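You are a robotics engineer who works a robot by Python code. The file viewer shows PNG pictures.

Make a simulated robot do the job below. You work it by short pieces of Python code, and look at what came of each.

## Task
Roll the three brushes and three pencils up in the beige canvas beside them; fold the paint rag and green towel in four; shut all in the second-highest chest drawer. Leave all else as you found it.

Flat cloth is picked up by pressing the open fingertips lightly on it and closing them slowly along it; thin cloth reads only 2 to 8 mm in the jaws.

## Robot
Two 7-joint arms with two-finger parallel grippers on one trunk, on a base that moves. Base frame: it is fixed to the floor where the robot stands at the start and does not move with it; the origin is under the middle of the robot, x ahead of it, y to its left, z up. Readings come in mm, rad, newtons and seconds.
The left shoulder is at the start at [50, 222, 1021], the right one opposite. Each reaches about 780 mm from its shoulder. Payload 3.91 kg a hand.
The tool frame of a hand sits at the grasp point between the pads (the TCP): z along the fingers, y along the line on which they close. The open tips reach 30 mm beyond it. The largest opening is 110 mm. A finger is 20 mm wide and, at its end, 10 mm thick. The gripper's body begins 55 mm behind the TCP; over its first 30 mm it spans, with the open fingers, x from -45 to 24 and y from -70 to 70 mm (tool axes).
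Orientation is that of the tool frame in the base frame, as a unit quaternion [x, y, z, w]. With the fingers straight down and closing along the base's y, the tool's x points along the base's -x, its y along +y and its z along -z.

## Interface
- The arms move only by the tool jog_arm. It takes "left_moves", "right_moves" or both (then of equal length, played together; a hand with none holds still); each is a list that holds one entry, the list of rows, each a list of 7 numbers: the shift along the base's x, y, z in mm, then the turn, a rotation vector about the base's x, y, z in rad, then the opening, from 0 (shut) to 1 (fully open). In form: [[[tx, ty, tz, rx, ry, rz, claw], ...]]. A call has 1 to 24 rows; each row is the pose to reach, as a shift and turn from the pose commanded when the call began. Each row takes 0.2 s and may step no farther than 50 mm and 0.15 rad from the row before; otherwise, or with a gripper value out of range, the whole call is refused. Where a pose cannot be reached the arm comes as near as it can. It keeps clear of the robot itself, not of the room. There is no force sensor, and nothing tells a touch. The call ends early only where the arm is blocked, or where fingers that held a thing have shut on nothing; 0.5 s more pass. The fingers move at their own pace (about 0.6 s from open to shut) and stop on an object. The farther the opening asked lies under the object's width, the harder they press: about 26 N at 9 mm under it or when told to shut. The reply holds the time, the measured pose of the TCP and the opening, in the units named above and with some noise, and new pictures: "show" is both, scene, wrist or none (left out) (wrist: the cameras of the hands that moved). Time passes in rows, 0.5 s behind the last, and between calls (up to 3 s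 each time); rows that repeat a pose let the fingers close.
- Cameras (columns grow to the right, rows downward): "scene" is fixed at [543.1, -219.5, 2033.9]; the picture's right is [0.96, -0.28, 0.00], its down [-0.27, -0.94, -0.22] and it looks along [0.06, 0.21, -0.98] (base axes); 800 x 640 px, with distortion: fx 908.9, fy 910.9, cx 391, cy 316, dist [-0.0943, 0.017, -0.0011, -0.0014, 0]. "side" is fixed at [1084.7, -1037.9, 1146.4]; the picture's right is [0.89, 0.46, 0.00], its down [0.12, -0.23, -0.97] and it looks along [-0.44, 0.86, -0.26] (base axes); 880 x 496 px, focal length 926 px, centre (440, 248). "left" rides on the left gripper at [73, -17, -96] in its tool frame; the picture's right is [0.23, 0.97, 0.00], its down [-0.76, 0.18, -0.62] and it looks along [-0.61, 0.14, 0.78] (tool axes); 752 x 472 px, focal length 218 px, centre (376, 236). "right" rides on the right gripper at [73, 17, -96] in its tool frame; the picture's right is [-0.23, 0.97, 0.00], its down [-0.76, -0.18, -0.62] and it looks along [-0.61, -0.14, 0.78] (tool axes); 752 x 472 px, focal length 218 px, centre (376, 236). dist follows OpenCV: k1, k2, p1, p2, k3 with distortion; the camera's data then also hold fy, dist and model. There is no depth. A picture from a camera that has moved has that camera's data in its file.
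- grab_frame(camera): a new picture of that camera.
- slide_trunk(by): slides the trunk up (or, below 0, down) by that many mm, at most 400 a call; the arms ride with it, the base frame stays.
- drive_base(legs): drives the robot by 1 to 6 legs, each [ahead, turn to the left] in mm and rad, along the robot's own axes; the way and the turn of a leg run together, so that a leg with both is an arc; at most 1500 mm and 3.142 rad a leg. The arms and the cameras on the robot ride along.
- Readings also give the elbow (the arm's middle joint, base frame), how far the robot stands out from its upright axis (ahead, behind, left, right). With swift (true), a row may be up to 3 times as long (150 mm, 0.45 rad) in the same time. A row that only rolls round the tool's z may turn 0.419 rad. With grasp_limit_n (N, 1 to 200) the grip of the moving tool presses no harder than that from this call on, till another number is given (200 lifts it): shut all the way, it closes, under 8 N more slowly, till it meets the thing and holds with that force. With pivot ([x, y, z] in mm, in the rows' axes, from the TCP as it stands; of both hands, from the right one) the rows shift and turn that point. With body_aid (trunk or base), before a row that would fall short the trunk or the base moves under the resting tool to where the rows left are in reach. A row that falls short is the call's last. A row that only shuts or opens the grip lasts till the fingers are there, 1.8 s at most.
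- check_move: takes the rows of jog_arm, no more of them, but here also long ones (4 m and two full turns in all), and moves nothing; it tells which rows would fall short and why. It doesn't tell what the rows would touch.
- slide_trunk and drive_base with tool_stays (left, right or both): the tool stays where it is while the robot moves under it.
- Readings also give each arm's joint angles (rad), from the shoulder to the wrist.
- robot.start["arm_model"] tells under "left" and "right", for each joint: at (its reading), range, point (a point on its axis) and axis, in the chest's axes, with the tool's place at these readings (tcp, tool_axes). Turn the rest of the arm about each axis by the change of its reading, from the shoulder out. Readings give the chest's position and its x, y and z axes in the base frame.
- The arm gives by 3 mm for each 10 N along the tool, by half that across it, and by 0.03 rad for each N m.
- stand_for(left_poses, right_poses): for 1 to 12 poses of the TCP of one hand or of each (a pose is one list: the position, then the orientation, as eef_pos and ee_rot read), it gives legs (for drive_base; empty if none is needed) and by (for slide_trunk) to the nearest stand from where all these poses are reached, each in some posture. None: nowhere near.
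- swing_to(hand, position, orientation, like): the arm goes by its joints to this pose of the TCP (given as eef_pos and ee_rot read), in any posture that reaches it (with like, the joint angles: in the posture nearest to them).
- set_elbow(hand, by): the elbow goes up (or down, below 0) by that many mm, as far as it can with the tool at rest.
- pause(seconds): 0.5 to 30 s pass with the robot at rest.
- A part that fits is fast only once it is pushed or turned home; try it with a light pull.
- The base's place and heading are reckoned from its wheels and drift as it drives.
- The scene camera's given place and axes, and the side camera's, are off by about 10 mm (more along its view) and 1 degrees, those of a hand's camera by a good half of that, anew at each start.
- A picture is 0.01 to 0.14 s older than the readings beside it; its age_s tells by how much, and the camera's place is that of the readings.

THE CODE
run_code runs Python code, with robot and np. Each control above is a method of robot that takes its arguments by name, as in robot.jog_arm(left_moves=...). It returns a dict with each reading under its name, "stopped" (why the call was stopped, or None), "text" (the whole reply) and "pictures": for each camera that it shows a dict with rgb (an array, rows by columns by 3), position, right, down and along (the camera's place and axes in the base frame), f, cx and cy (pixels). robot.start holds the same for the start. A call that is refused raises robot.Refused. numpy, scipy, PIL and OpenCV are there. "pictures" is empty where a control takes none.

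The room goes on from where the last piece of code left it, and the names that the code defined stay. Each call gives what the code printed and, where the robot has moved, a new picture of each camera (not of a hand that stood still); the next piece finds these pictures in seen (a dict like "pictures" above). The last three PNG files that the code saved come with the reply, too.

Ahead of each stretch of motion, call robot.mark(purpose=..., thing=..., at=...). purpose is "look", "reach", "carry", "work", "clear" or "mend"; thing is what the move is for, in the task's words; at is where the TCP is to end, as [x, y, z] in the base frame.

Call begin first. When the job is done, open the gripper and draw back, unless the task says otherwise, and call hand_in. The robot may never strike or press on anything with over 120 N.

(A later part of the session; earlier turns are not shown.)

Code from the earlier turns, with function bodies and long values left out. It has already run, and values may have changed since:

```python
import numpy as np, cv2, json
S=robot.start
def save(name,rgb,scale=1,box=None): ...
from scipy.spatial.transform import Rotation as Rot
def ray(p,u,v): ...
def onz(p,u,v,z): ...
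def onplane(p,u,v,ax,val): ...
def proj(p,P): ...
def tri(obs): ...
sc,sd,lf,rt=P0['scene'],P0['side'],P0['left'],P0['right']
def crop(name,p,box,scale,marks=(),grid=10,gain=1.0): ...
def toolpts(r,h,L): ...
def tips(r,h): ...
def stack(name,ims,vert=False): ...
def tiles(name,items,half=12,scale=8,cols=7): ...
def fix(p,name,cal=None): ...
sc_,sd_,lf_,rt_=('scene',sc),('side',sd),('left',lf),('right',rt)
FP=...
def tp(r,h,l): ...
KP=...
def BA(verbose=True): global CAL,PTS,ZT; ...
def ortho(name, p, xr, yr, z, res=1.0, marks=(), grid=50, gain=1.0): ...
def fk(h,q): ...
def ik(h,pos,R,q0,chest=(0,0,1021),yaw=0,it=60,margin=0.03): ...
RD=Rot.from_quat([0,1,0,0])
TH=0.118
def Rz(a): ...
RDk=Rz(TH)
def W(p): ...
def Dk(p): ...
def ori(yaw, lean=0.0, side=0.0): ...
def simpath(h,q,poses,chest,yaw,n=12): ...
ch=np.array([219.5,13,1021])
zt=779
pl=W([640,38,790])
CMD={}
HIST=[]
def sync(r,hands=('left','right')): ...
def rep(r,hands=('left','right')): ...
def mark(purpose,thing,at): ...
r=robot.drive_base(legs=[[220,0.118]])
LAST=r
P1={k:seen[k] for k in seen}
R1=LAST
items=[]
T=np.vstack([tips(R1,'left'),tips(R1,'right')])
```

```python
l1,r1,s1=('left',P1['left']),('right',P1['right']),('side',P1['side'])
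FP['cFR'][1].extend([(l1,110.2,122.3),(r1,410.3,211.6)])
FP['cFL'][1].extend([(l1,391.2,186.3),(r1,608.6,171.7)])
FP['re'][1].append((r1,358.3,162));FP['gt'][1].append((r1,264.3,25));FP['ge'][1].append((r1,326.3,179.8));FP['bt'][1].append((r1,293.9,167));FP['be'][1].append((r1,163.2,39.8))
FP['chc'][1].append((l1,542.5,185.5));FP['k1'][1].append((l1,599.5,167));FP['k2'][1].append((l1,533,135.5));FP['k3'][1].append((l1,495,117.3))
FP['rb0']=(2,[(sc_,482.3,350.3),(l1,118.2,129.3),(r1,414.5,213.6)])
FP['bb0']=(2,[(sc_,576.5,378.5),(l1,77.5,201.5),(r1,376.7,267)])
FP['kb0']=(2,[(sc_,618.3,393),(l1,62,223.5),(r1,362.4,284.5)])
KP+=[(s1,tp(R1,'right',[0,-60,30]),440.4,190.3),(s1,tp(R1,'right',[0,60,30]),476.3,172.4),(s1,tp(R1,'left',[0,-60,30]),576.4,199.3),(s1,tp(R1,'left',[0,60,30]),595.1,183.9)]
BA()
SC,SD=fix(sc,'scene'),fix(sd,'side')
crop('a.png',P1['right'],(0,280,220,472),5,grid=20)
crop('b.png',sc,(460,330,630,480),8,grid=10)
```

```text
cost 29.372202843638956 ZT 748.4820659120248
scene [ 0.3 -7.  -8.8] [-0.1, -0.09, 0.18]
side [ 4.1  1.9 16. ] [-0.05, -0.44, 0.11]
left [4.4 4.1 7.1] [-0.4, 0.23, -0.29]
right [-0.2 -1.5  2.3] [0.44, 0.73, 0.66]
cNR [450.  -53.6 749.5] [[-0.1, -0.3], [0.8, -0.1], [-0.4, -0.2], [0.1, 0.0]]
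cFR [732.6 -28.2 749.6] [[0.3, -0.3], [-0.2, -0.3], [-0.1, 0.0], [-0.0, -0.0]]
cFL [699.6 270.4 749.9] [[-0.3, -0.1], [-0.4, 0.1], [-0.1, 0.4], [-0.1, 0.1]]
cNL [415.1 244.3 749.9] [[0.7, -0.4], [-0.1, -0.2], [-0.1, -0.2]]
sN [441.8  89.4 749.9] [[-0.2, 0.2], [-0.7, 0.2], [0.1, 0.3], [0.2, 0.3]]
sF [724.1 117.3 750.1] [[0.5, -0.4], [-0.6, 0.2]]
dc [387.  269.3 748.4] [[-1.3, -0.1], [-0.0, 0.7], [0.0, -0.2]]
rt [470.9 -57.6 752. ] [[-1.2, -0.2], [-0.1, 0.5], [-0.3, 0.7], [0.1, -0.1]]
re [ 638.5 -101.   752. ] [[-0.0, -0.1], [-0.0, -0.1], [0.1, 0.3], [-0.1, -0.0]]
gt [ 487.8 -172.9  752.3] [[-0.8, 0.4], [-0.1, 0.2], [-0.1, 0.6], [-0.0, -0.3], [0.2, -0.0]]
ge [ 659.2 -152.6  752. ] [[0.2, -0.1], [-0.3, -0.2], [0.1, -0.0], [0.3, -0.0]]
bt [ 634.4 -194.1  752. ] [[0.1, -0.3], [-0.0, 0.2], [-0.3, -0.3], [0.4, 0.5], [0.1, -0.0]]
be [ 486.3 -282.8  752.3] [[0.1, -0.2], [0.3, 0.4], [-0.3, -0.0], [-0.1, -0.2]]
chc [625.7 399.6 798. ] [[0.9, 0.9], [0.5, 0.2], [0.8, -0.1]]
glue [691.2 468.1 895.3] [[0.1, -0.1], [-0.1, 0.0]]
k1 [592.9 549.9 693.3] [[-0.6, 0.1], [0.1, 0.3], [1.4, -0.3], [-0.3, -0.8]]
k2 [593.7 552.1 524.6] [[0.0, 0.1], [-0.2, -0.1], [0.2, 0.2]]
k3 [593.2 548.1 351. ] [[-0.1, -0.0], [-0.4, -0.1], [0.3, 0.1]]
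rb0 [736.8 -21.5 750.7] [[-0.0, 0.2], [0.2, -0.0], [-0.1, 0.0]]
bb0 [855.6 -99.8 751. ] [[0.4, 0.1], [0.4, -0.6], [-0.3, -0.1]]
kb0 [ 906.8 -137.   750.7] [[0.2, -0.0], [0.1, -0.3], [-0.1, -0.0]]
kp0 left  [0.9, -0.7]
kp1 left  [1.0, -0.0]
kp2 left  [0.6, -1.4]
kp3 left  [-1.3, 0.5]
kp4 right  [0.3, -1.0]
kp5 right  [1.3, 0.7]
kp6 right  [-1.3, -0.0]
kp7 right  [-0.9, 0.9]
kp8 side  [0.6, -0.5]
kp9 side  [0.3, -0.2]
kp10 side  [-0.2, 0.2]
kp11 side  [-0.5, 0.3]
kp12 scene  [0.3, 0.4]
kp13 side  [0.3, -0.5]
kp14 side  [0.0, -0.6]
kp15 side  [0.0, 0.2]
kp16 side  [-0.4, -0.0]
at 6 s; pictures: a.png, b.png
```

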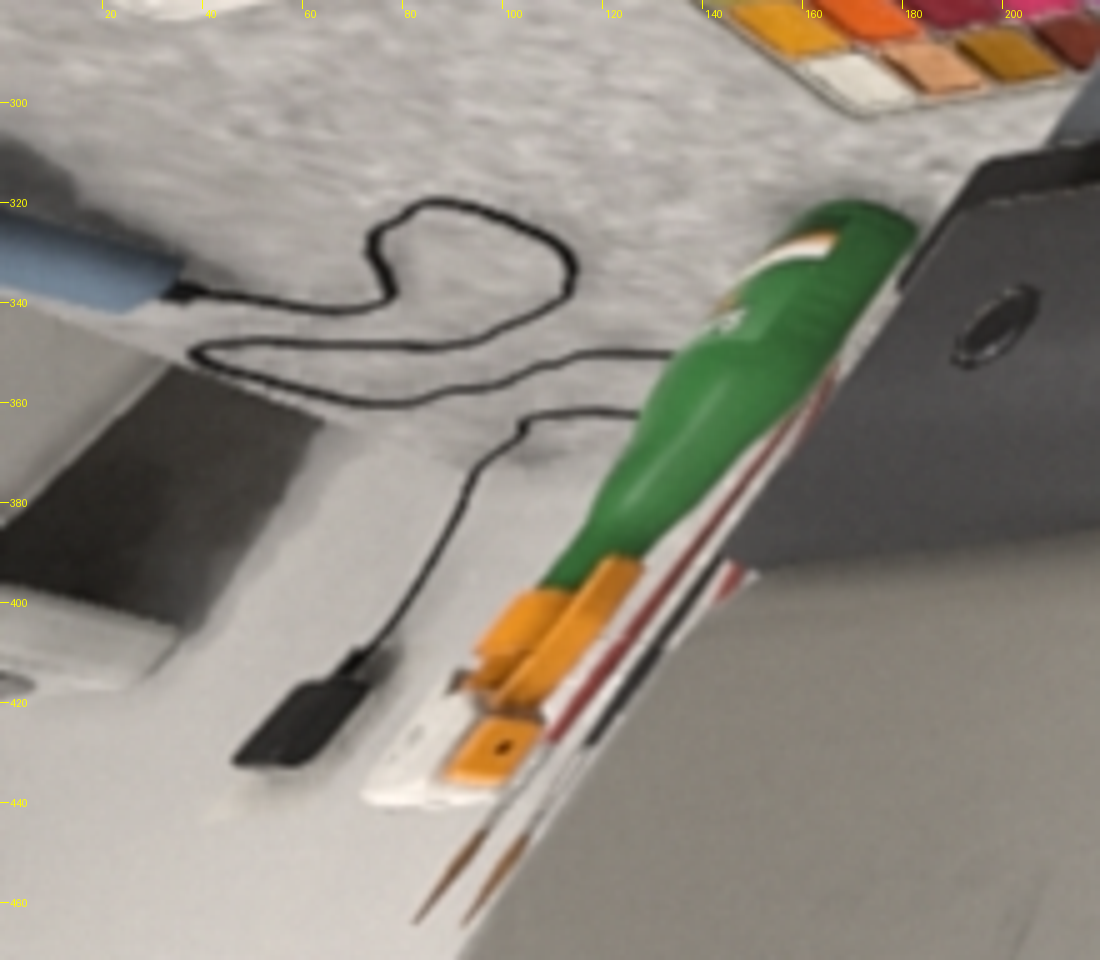

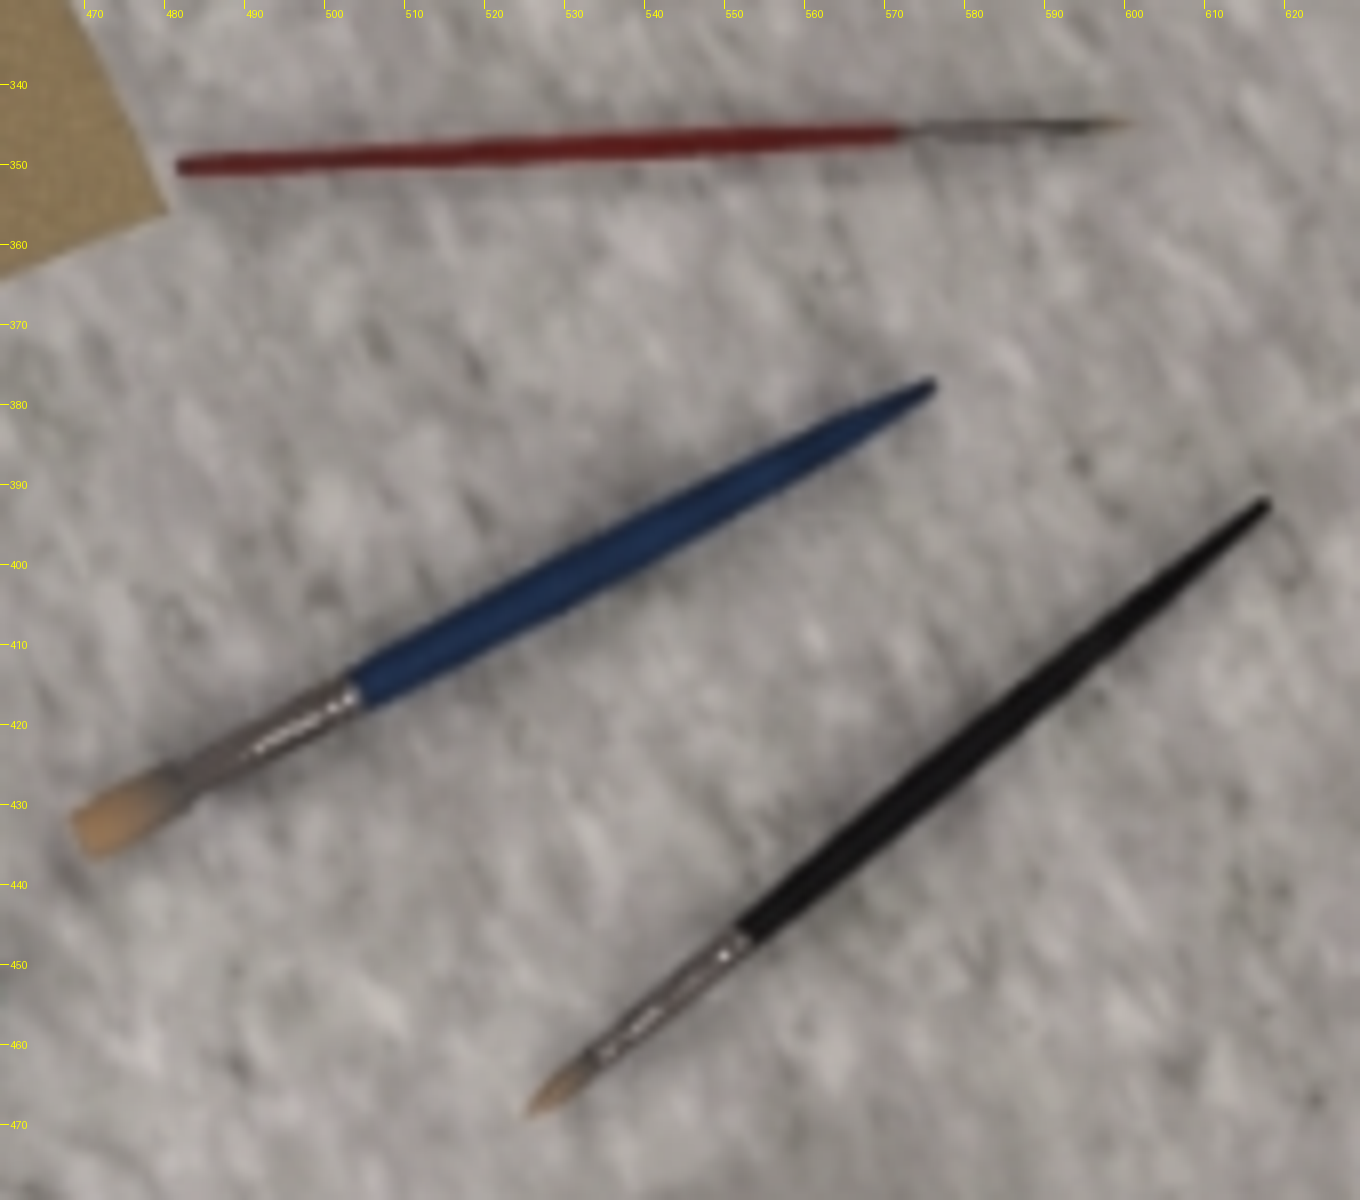

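```python
class Path:
    # absolute poses; positions given in the desk frame
    def __init__(s,h):
        s.h=h;s.p=Dk(CMD[h]['p']);s.R=CMD[h]['R'];s.c=CMD[h]['c'];s.rows=[]
    def to(s,p=None,R=None,c=None,v=42,w=0.14,n=None,via=None,ease=False,rot=(0,1),cl=(0,1),rv=None):
        p=s.p if p is None else np.array(p,float);R=s.R if R is None else R;c=s.c if c is None else c
        ctrl=[s.p]+[np.array(q,float) for q in (via or [])]+[p]
        t=np.linspace(0,1,401);B=np.array(ctrl)[None].repeat(len(t),0)
        while B.shape[1]>1: B=B[:,:-1]*(1-t[:,None,None])+B[:,1:]*t[:,None,None]
        B=B[:,0];L=np.r_[0,np.cumsum(np.linalg.norm(np.diff(B,axis=0),axis=1))]
        u=L/L[-1] if L[-1]>1e-6 else t
        dv=(R*s.R.inv()).as_rotvec() if rv is None else np.array(rv,float);ang=np.linalg.norm(dv)
        fr=lambda a,iv:np.clip((a-iv[0])/(iv[1]-iv[0]),0,1)
        cost=np.r_[0,np.cumsum(np.maximum(np.diff(L)/v,np.diff(fr(u,rot))*ang/w))]
        if cost[-1]<1e-9: cost=t*1e-3
        N=max(int(np.ceil(cost[-1]*(1.25 if ease else 1)-1e-6)),n or 1)
        for k in range(1,N+1):
            a=k/N
            if ease:  # slow down over the last 40 % of the time
                a=a/0.8 if a<0.6 else 1-(1-a)**2/(0.8*0.8)
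            uu=np.interp(a*cost[-1],cost,u)
            q=np.array([np.interp(uu,u,B[:,i]) for i in range(3)])
            s.rows.append((q,Rot.from_rotvec(dv*fr(uu,rot))*s.R,s.c+(c-s.c)*fr(uu,cl)))
        s.p,s.R,s.c=p,R,c
        return s
    def by(s,d,**k): return s.to(s.p+np.array(d,float),**k)
    def hold(s,n=1,c=None):
        if c is not None: s.c=c
        s.rows+=[(s.p,s.R,s.c)]*n;return s
    def pad(s,n): return s.hold(n-len(s.rows)) if n>len(s.rows) else s
def rel(h,rows):
    return [[*map(float,W(p)-CMD[h]['p']),*map(float,(R*CMD[h]['R'].inv()).as_rotvec()),float(np.clip(c,0,1))] for p,R,c in rows]
def run(*paths,show='both',check=False,**kw):
    global LAST
    N=max(len(p.rows) for p in paths)
    for p in paths: p.pad(N)
    nch=int(np.ceil(N/24));size=int(np.ceil(N/nch))
    if check:
        idx=np.unique(np.linspace(0,N-1,min(N,24)).round().astype(int))
        r=robot.check_move(**{p.h+'_moves':[rel(p.h,[p.rows[i] for i in idx])] for p in paths});print('check',N,'rows:',r['text']);return r
    for i in range(0,N,size):
        a={p.h+'_moves':[rel(p.h,p.rows[i:i+size])] for p in paths}
        if show and i+size>=N: a['show']=show
        r=robot.jog_arm(**a,**kw);LAST=r
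        for p in paths:
            q,R,c=p.rows[min(i+size,N)-1];CMD[p.h]=dict(p=W(q),R=R,c=c)
        if r['stopped']:
            print('STOPPED',r['text']);sync(r,[p.h for p in paths]);raise RuntimeError('stopped')
    rep(r,[p.h for p in paths]);HIST.append(r)
    extra=[l for l in r['text'].split('\n') if ':' not in l or len(l)>130]
    if extra: print(extra)
    return r
G=lambda mm:mm/110.
ITEMS={}
def item(n,a,b,f=0.5):
    a,b=Dk(a),Dk(b);d=b-a
    ITEMS[n]=(a+d*f,np.degrees(np.arctan2(d[1],d[0])));print(n,*ITEMS[n],np.linalg.norm(d))
item('red pencil',PTS['rt'],PTS['re']);item('green pencil',PTS['gt'],PTS['ge']);item('blue pencil',PTS['be'],PTS['bt'])
item('red brush',PTS['rb0'],onz(SC,601,344.7,ZT+2));item('blue brush',onz(SC,469.5,434.3,ZT+4),PTS['bb0']);item('black brush',onz(SC,525.5,469,ZT+3),PTS['kb0'])
mark('reach','canvas',W([640,275,890]))
run(Path('left').to([640,275,890],ori(-90),G(40)),show=None)
p,a=ITEMS['red pencil'];tgt=W([p[0],p[1],890])
ch=np.array(LAST['chest position'])
qn,ep,er,el=ik('right',tgt,ori(a),[1.7,0.7,-1.55,2.1,1.7,-1.6,1.5],ch,0.115);print(qn.round(2).tolist(),ep,er,el)
mark('reach','red pencil',tgt)
try:
    r=robot.swing_to(hand='right',position=tgt.tolist(),orientation=ori(a).as_quat().tolist(),like=qn.tolist());LAST=r;sync(r,['right']);print(r['text'])
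except robot.Refused as e: print('refused',e)
```

```text
red pencil [ 541.5 -144.1  752. ] -21.275952872045117 173.07580314574588
green pencil [ 550.4 -229.1  752.1] -0.008552385497537916 172.6508637932128
blue pencil [ 528.4 -302.8  752.2] 24.142534808213934 172.64122853030995
red brush [ 810.6 -138.6  750.6] -20.52937814738054 173.91576475857303
blue brush [ 750.1 -205.4  751.8] 3.629234828056134 175.90655804548678
black brush [ 799.7 -265.   751.1] 14.656875418880105 174.94135023409837
left desk [639.6 275.1 890.1] err [-0.4  0.1  0.1] rot err 0.005 gap 40.0 q [1.61, 1.07, -1.43, 1.84, 1.64, -1.74, -0.79]
t 8.9 stopped None chest [212.9, 12.4, 1020.6]
[1.74, 0.76, -1.53, 2.21, 1.77, -1.62, 1.82] 0.009988687082901675 6.803928548709447e-05 [ 534.  -366.6 1060.8]
clock: 14.6
left_eef_pos: [603.1, 348.1, 889.8]
left_ee_rot: [0.663, 0.748, 0.0, 0.001]
left_finger_gap: 40.0
left_joint angles: [1.642, 1.073, -1.463, 1.843, 1.651, -1.724, -0.789]
left_elbow: [366.0, 507.0, 1034.0]
right_eef_pos: [554.7, -79.4, 890.1]
right_ee_rot: [0.126, 0.992, -0.001, -0.001]
right_finger_gap: 110.2
right_joint angles: [1.723, 0.759, -1.504, 2.204, 1.763, -1.644, 1.824]
right_elbow: [535.0, -366.0, 1056.0]
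trunk travel left (down, up): [-263.0, 220.0]
robot x, y, heading: [215.9, 10.6, 0.115]
stands out: [480.0, 290.0, 540.0, 470.0]
chest position: [213.0, 12.3, 1019.9]
chest axes: [[0.9934, 0.1145, -0.0001], [-0.1145, 0.9934, 0.0], [0.0001, 0.0, 1.0]]
at 15 s; pictures: scene, right, left, side
```

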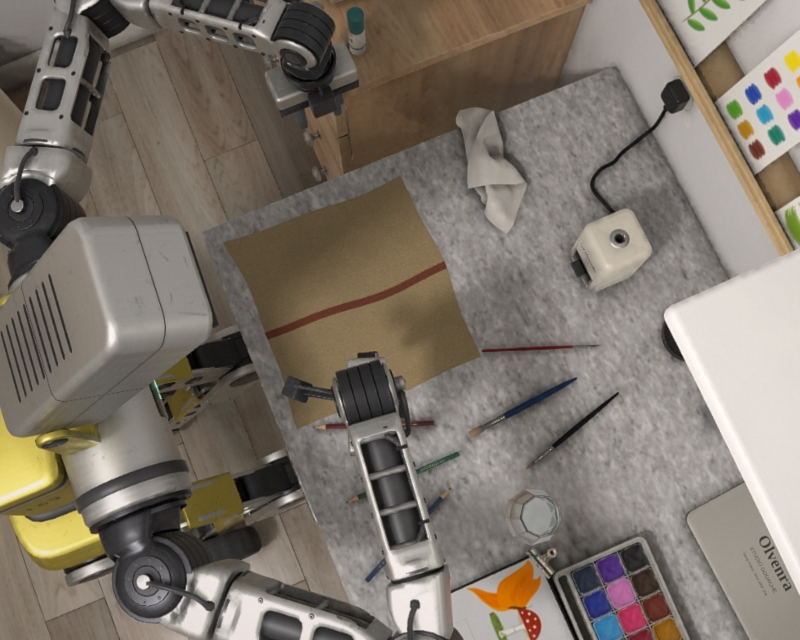

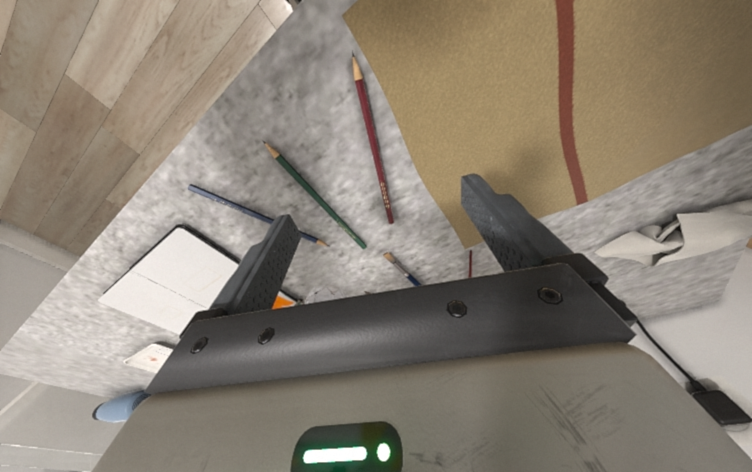

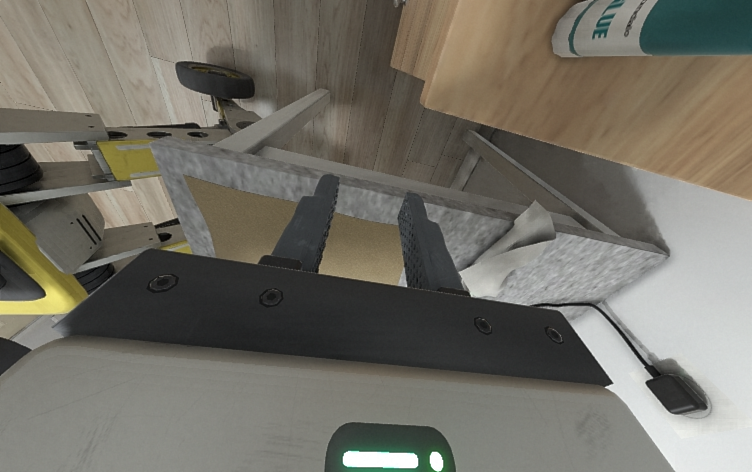

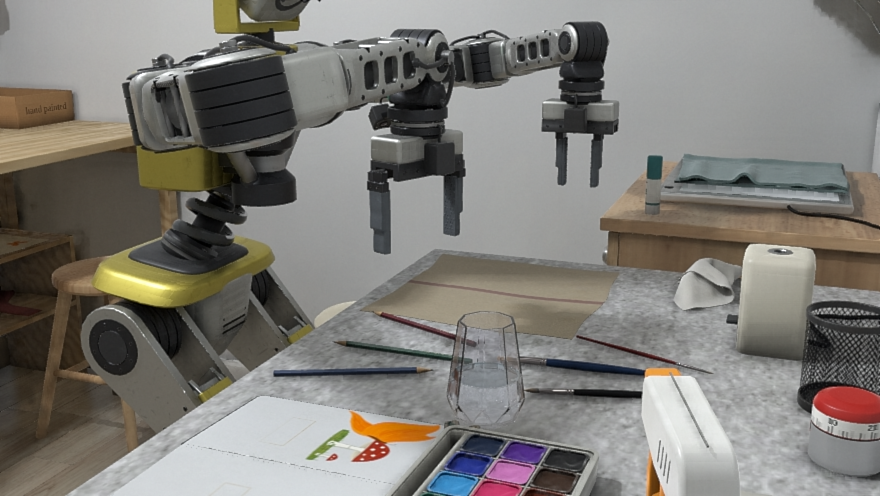

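```python
p,a=ITEMS['red pencil']
print(proj(fix(seen['right'],'right'),[PTS['rt'],PTS['re']]))
zg=ZT+30-0.3
mark('reach','red pencil',W([p[0],p[1],zg]))
P=Path('right').to([p[0],p[1],zg],ori(a),G(28),v=30,ease=True,cl=(0,0.6)).hold(1).hold(1,0)
r=run(P)
```

```text
[[348.2  49.7]
 [389.2 222. ]]
right desk [ 541.6 -144.   780.3] err [0.1 0.1 2.1] rot err 0.004 gap 6.5 q [1.48, 0.76, -1.67, 2.21, 1.43, -1.48, 1.83]
t 16.4 stopped None chest [212.7, 12.3, 1020.0]
at 16 s; pictures: scene, right, side
```

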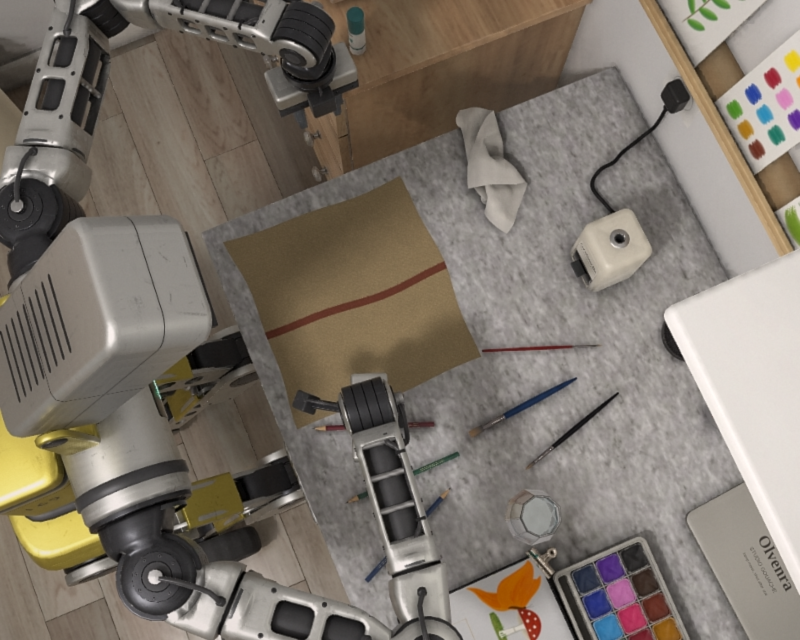

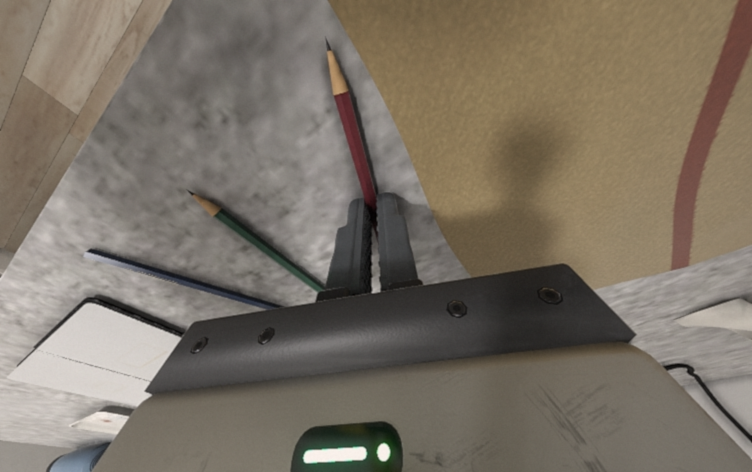

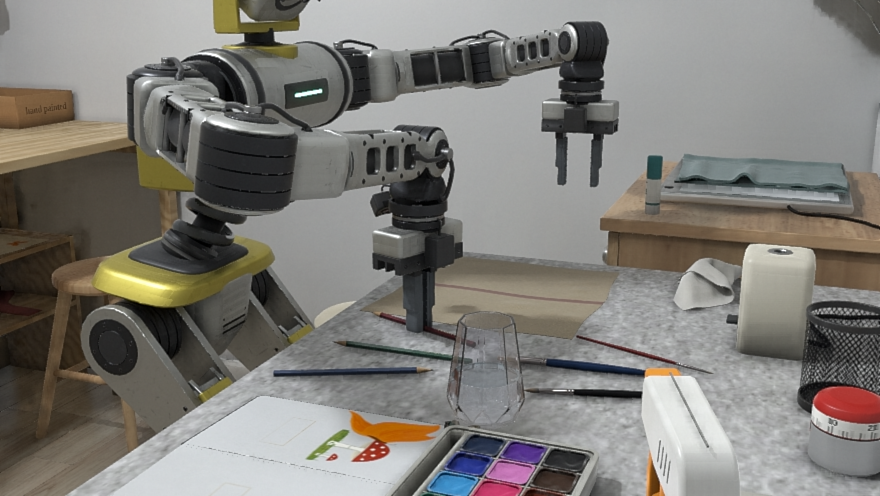

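```python
ZT_meas=750.0; BA(False); SC,SD=fix(sc,'scene'),fix(sd,'side')
ZC=780.2  # TCP height with the tips on the bare desk
item('green pencil',PTS['gt'],PTS['ge']);item('blue pencil',PTS['be'],PTS['bt'])
item('red brush',PTS['rb0'],onz(SC,601,344.7,ZT+2));item('blue brush',onz(SC,469.5,434.3,ZT+4),PTS['bb0']);item('black brush',onz(SC,525.5,469,ZT+3),PTS['kb0'])
def place(name,x,z,y=38,yaw=90,h=75,op=14):
    mark('carry',name,W([x,y,z]))
    P=Path('right');a=P.p
    P.to([x,y,z],ori(yaw),via=[a+[0,0,h],[x,y,z+h]],rot=(0.08,0.85),v=35,ease=True).hold(1).hold(1,G(op))
    return run(P)
def reach(name,op=26,h=75,dz=0.4,d=(0,0),show='both',lean=0):
    p,a=ITEMS[name];t=np.array([p[0]+d[0],p[1]+d[1],ZC+dz])
    mark('reach',name,W(t))
    P=Path('right')
    P.to(t,ori(a,lean),G(op),via=[P.p+[0,0,h],t+[0,0,h]],rot=(0.1,0.85),cl=(0.15,0.5),v=35,ease=True).hold(1).hold(1,0)
    return run(P,show=show)
r=place('red pencil',655,ZC+2.6)
pa=r['pictures']
r=reach('green pencil')
save('a.png',pa['right']['rgb'])
```

```text
cost 31.645998921451373 ZT 749.4339314379514
scene [-0.7 -7.6 -8.5] [-0.12, -0.05, 0.16]
side [ 3.7  1.7 17.8] [-0.05, -0.43, 0.11]
left [4.4 4.2 6.8] [-0.43, 0.19, -0.33]
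right [-0.2 -1.5  1.8] [0.38, 0.73, 0.66]
green pencil [ 550.4 -229.1  753. ] 0.0023971031979909837 172.49245961827614
blue pencil [ 528.4 -302.7  753. ] 24.121822900591592 172.41039711834642
red brush [ 810.4 -138.5  751.5] -20.551122687796834 173.75583659380493
blue brush [ 750.  -205.4  752.7] 3.64155406666043 175.85572675853612
black brush [ 799.6 -264.9  752. ] 14.656016466544397 174.8880437551453
right desk [655.2  38.3 782.2] err [ 0.1  0.4 -0.6] rot err 0.005 gap 13.7 q [1.5, 0.06, -1.64, 1.35, 1.52, -1.48, -0.28]
t 21.1 stopped None chest [213.0, 12.3, 1021.0]
right desk [ 550.  -228.8  780.5] err [-0.4  0.2 -0.1] rot err 0.007 gap 6.5 q [1.45, 1.06, -1.64, 2.24, 1.41, -1.46, 1.18]
t 25.3 stopped None chest [212.9, 12.3, 1023.8]
at 25 s; pictures: scene, right, side, a.png
```

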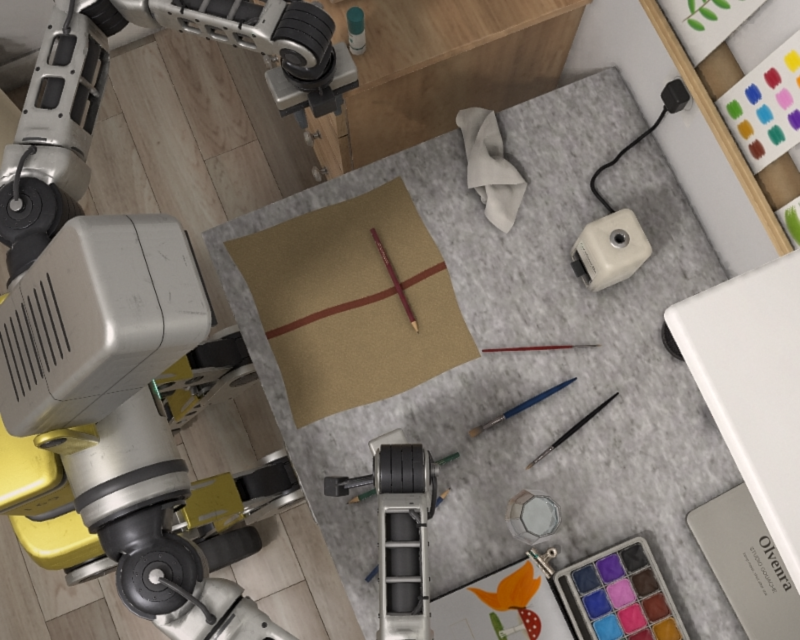

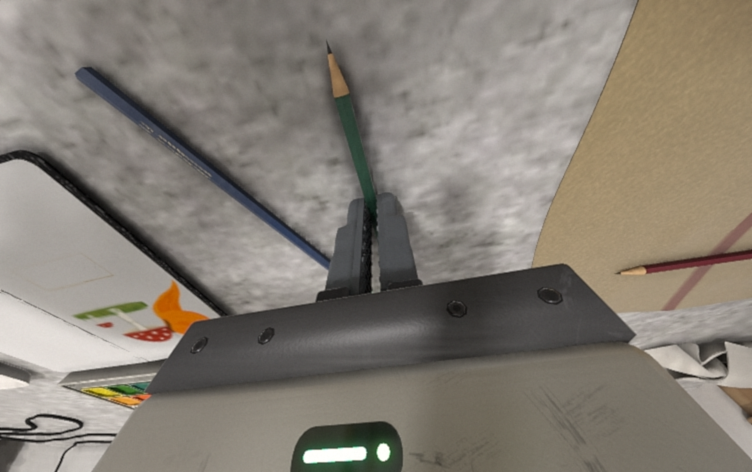

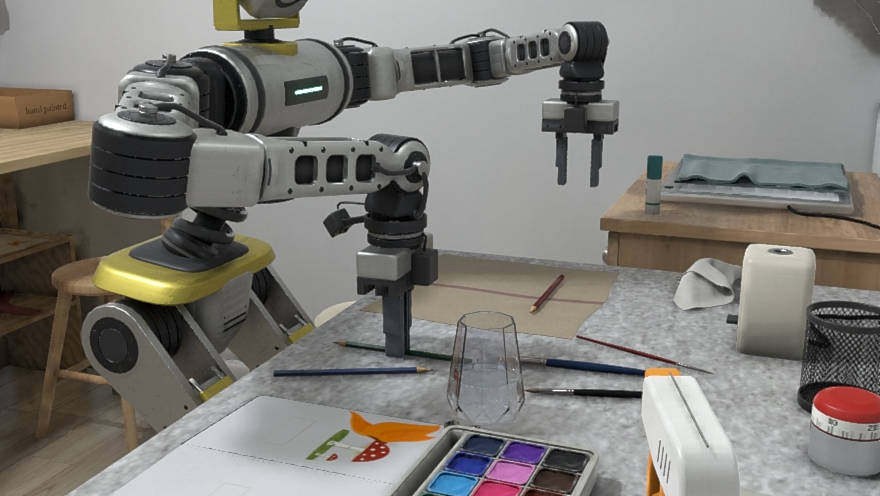

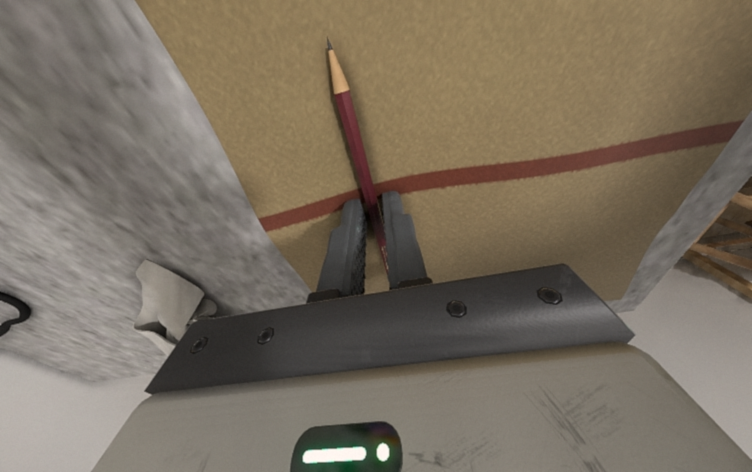

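```python
print(Dk(onz(SC,373.5,229,755)),Dk(onz(SC,417,334,755)))
r=place('green pencil',633.5,ZC+2.8,op=13)
r=reach('blue pencil')
def dortho(name,p,xr,yr,z,res=0.5,marks=(),grid=25,gain=1.0):
    q=dict(p);q['position']=Dk(p['position'])
    for k in('right','down','along'): q[k]=Dk(p[k])
    return ortho(name,q,xr,yr,z,res,marks,grid,gain)
dortho('a.png',fix(seen['scene'],'scene'),(570,760),(-140,220),754,0.3)
```

```text
[655.9 122.1 755. ] [651.6 -49.  755. ]
right desk [633.7  38.5 782.9] err [ 0.2  0.5 -0.1] rot err 0.005 gap 12.6 q [1.49, 0.08, -1.64, 1.45, 1.5, -1.48, -0.2]
t 29.4 stopped None chest [212.9, 12.3, 1025.0]
right desk [ 528.6 -302.7  780.3] err [ 0.2 -0.  -0.3] rot err 0.002 gap 6.5 q [1.42, 1.35, -1.63, 2.28, 1.41, -1.44, 0.52]
t 33.2 stopped None chest [212.9, 12.3, 1025.0]
at 33 s; pictures: scene, right, side, a.png
```

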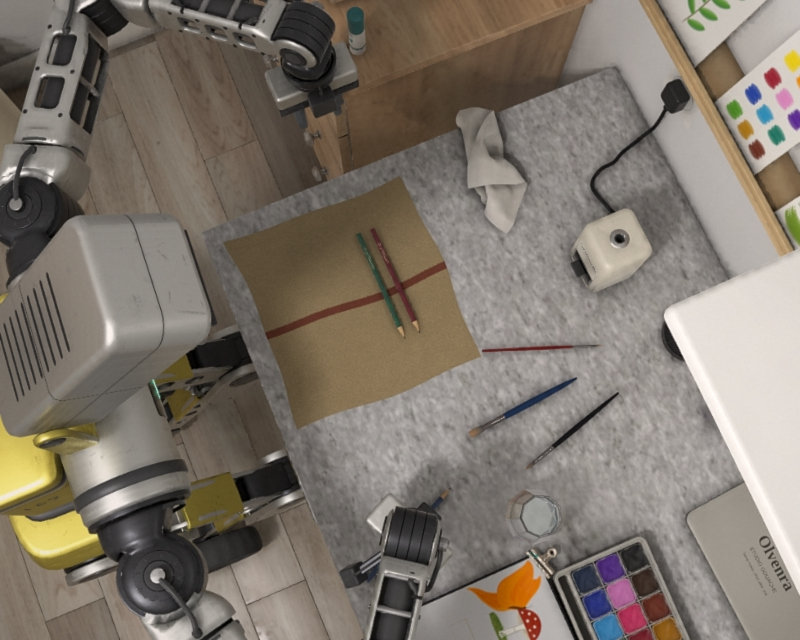

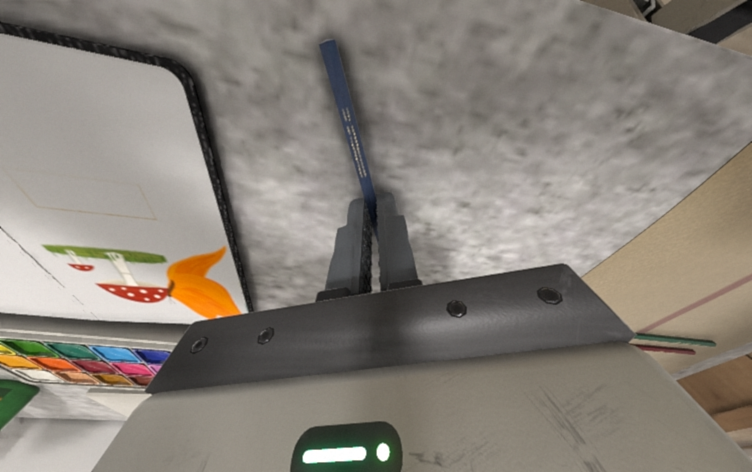

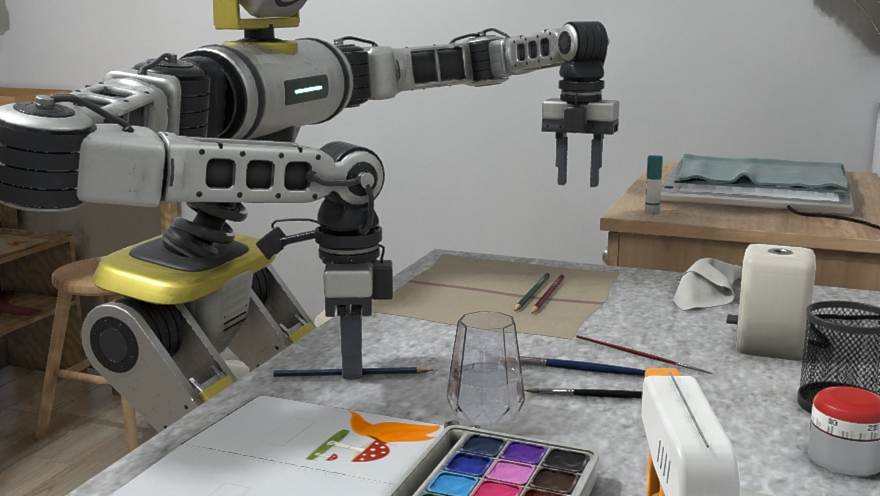

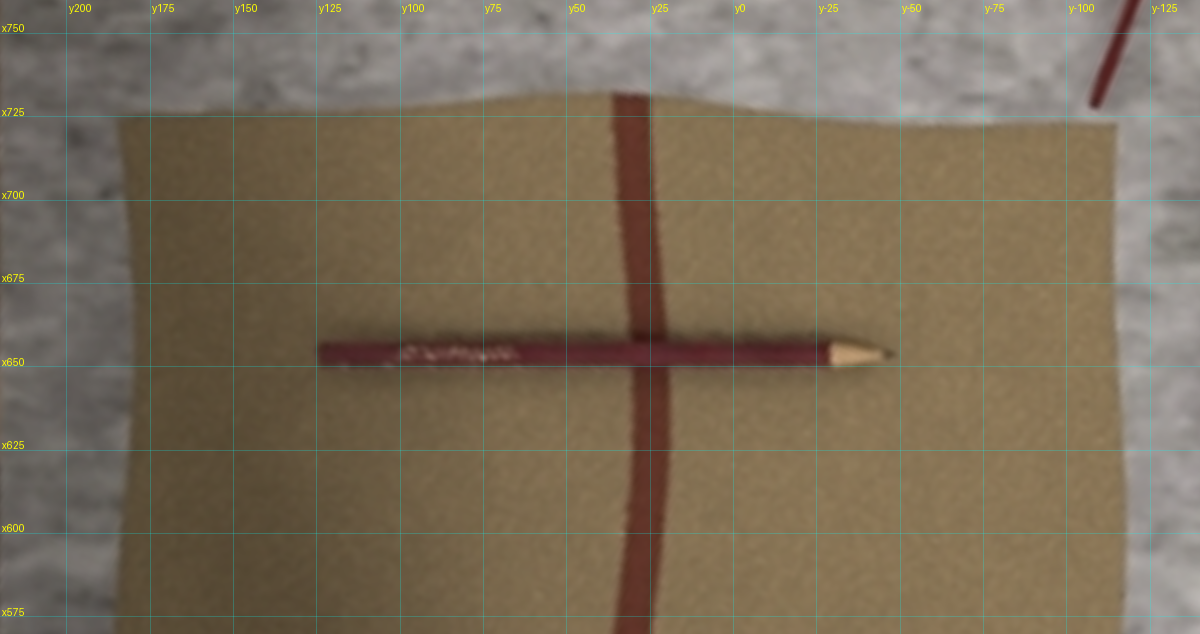

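```python
g,e=tri([(SC,537,513),(SD,486,319)]);print('glass rim',Dk(g),e)
r=place('blue pencil',644.2,ZC+10.5,y=35,op=13)
r=reach('blue brush')
dortho('a.png',fix(r['pictures']['scene'],'scene'),(570,760),(-140,220),754,0.3)
```

```text
glass rim [ 691.2 -343.4  846.2] [0.7, 0.7]
right desk [644.   35.2 790.7] err [-0.2  0.2  0. ] rot err 0.004 gap 12.6 q [1.51, 0.08, -1.63, 1.43, 1.51, -1.49, -0.22]
t 37.1 stopped None chest [212.9, 12.3, 1023.4]
right desk [ 750.2 -205.2  780.5] err [ 0.1  0.1 -0.1] rot err 0.007 gap 9.4 q [1.47, 0.57, -1.59, 1.29, 1.51, -1.47, 0.66]
t 41.3 stopped None chest [212.9, 12.3, 1025.9]
at 41 s; pictures: scene, right, side, a.png
```

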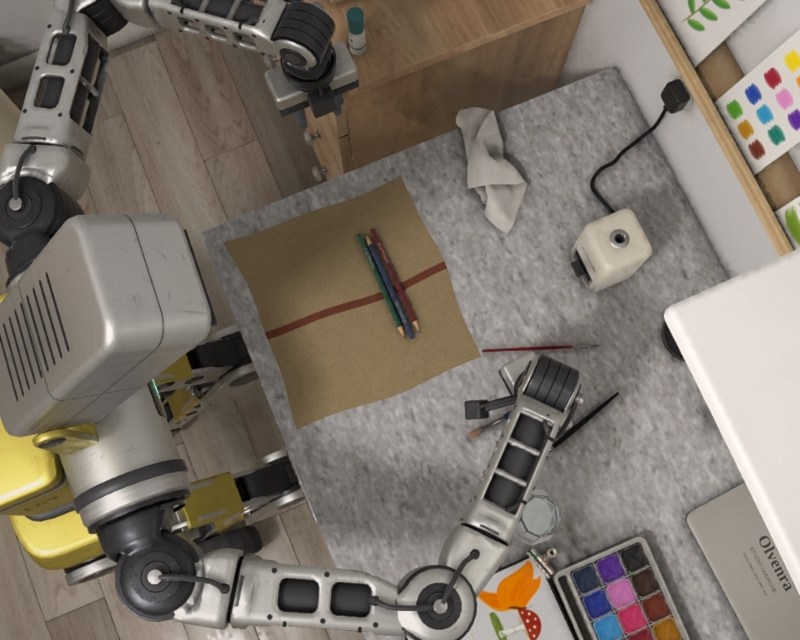

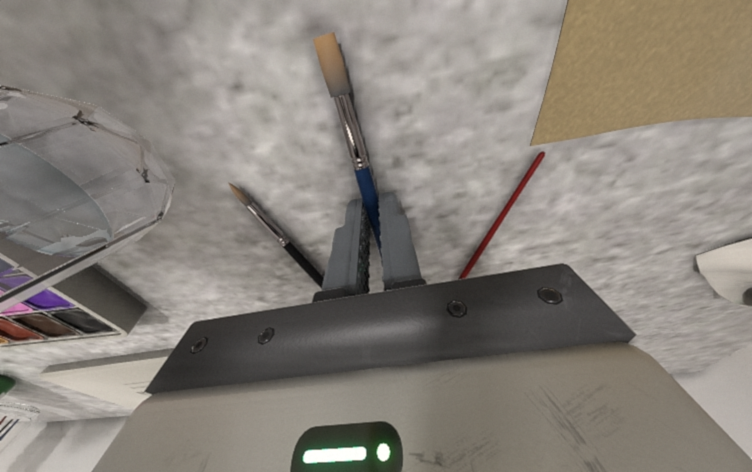

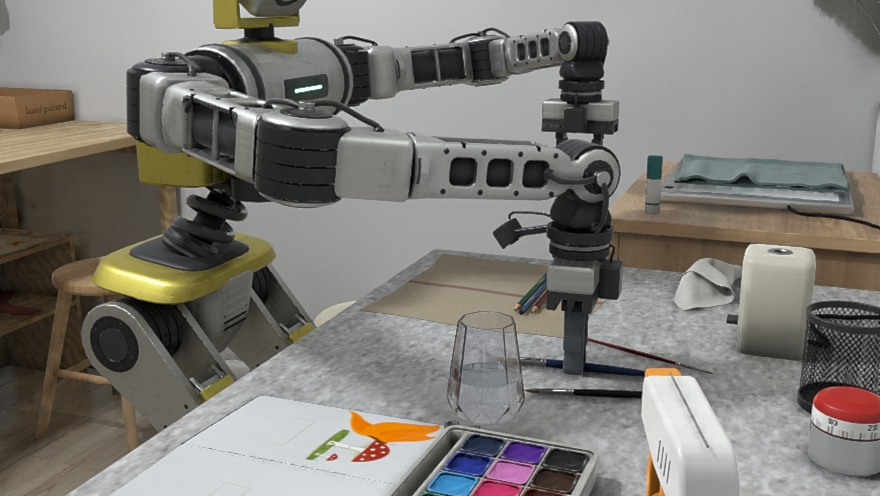

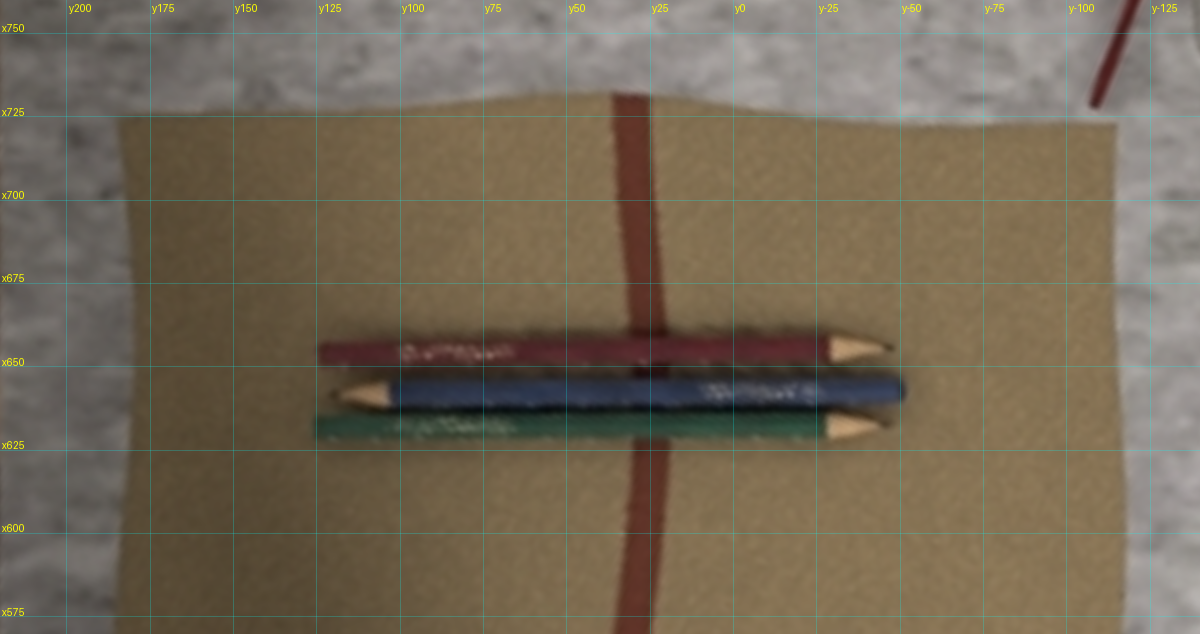

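```python
r=place('blue brush',649.6,ZC+10.5,y=35,op=16)
pa=r['pictures']
r=reach('black brush',h=85)
dortho('a.png',fix(r['pictures']['scene'],'scene'),(570,760),(-140,220),757,0.3)
save('b.png',pa['right']['rgb'],2,(200,0,560,300))
```

```text
right desk [649.8  35.3 790.7] err [0.1 0.3 0. ] rot err 0.005 gap 16.2 q [1.49, 0.07, -1.62, 1.39, 1.5, -1.51, -0.25]
t 45.3 stopped None chest [212.9, 12.3, 1026.0]
right desk [ 799.5 -264.5  780.5] err [-0.1  0.4 -0.1] rot err 0.004 gap 7.2 q [1.47, 0.51, -1.58, 0.94, 1.53, -1.48, 0.17]
t 49.4 stopped None chest [212.9, 12.3, 1024.0]
at 49 s; pictures: scene, right, side, a.png, b.png
```

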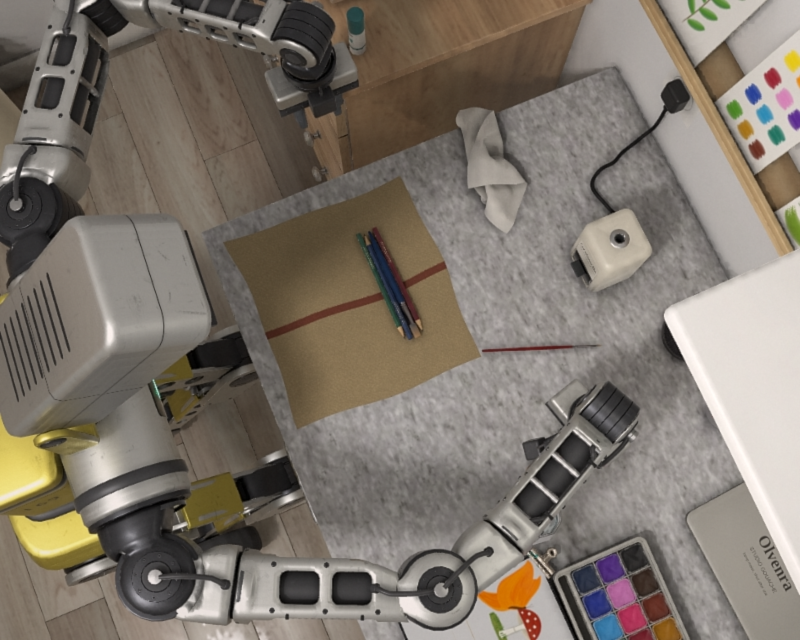

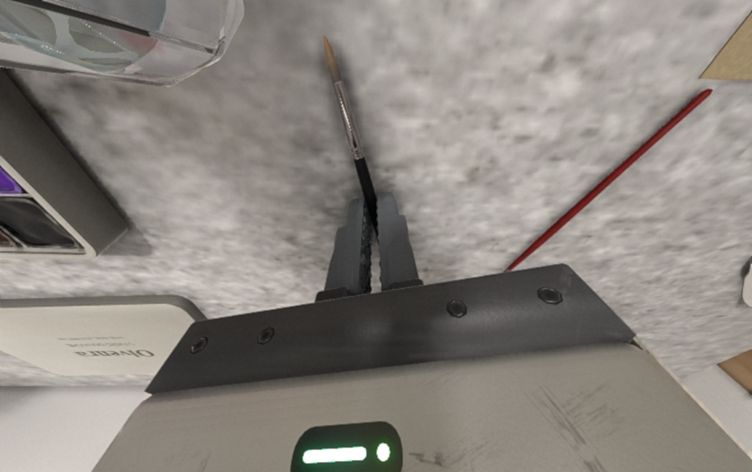

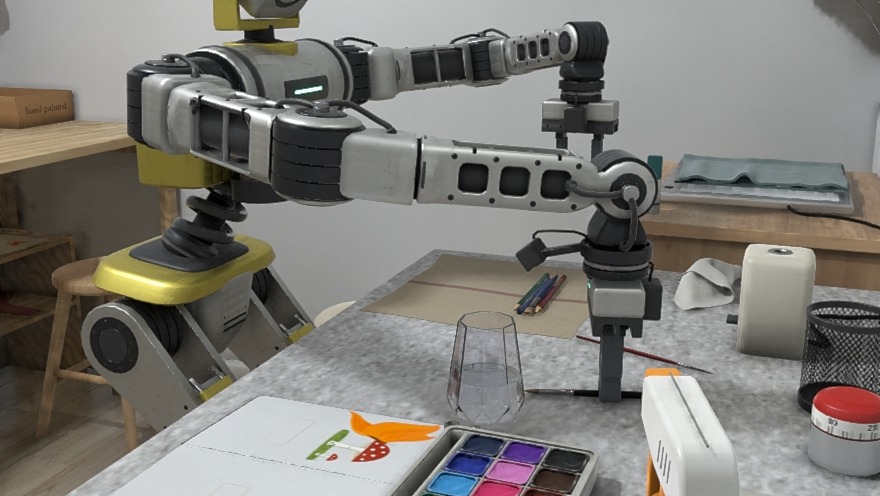

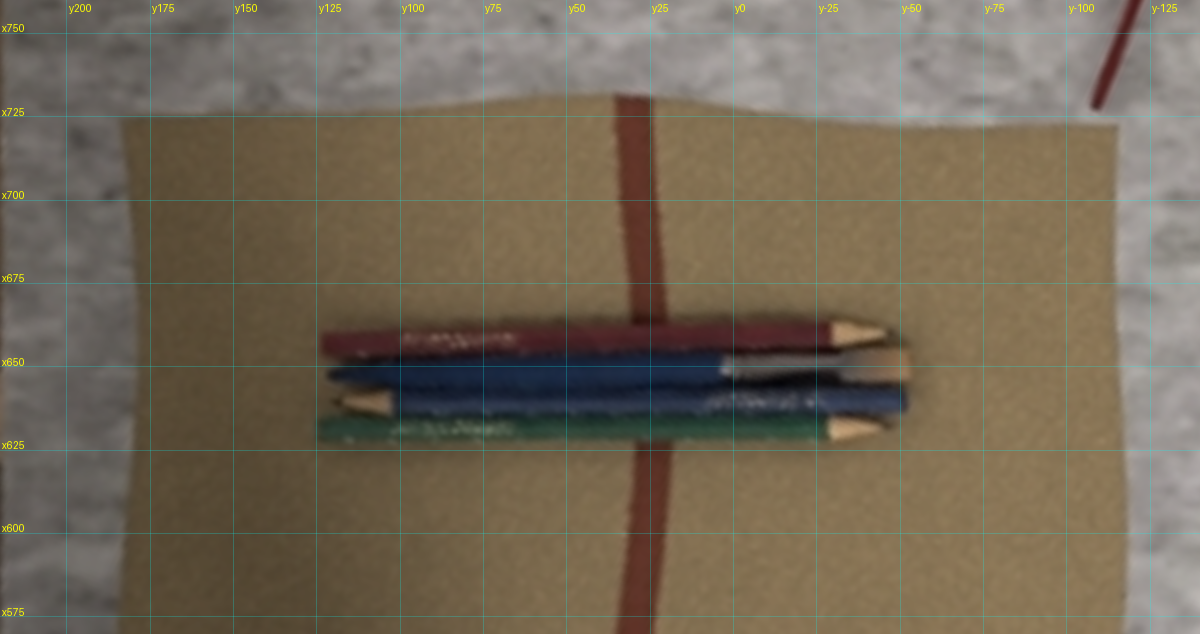

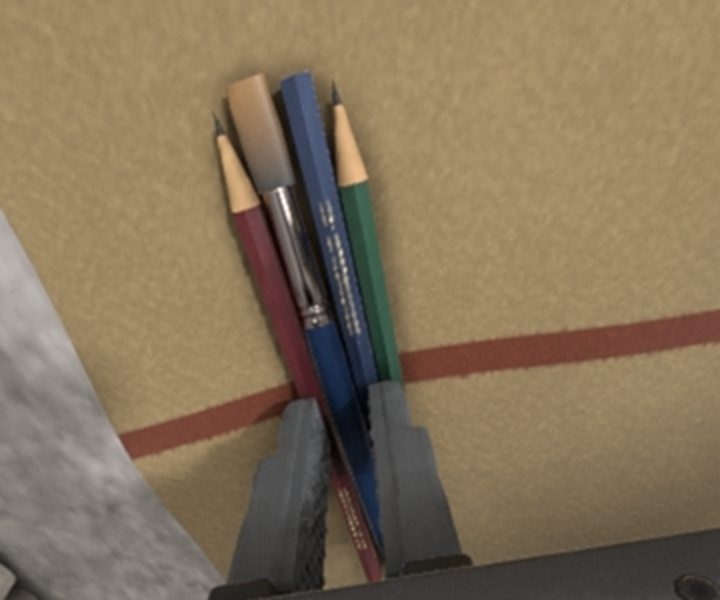

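```python
r=place('black brush',645,ZC+12.8,y=35,op=14,h=85)
pa=r['pictures']
r=reach('red brush',dz=-0.2,op=24)
dortho('a.png',fix(r['pictures']['scene'],'scene'),(570,760),(-140,220),757,0.3)
save('b.png',pa['right']['rgb'],2,(200,0,560,300))
```

```text
right desk [645.2  35.2 792.8] err [ 0.2  0.2 -0.2] rot err 0.003 gap 14.0 q [1.5, 0.08, -1.62, 1.42, 1.51, -1.51, -0.23]
t 53.1 stopped None chest [213.0, 12.3, 1024.5]
right desk [ 810.4 -138.4  780.4] err [-0.   0.2  0.4] rot err 0.005 gap 4.0 q [1.47, 0.2, -1.56, 0.76, 1.51, -1.49, 0.92]
t 58.0 stopped None chest [212.8, 12.3, 1025.5]
at 58 s; pictures: scene, right, side, a.png, b.png
```

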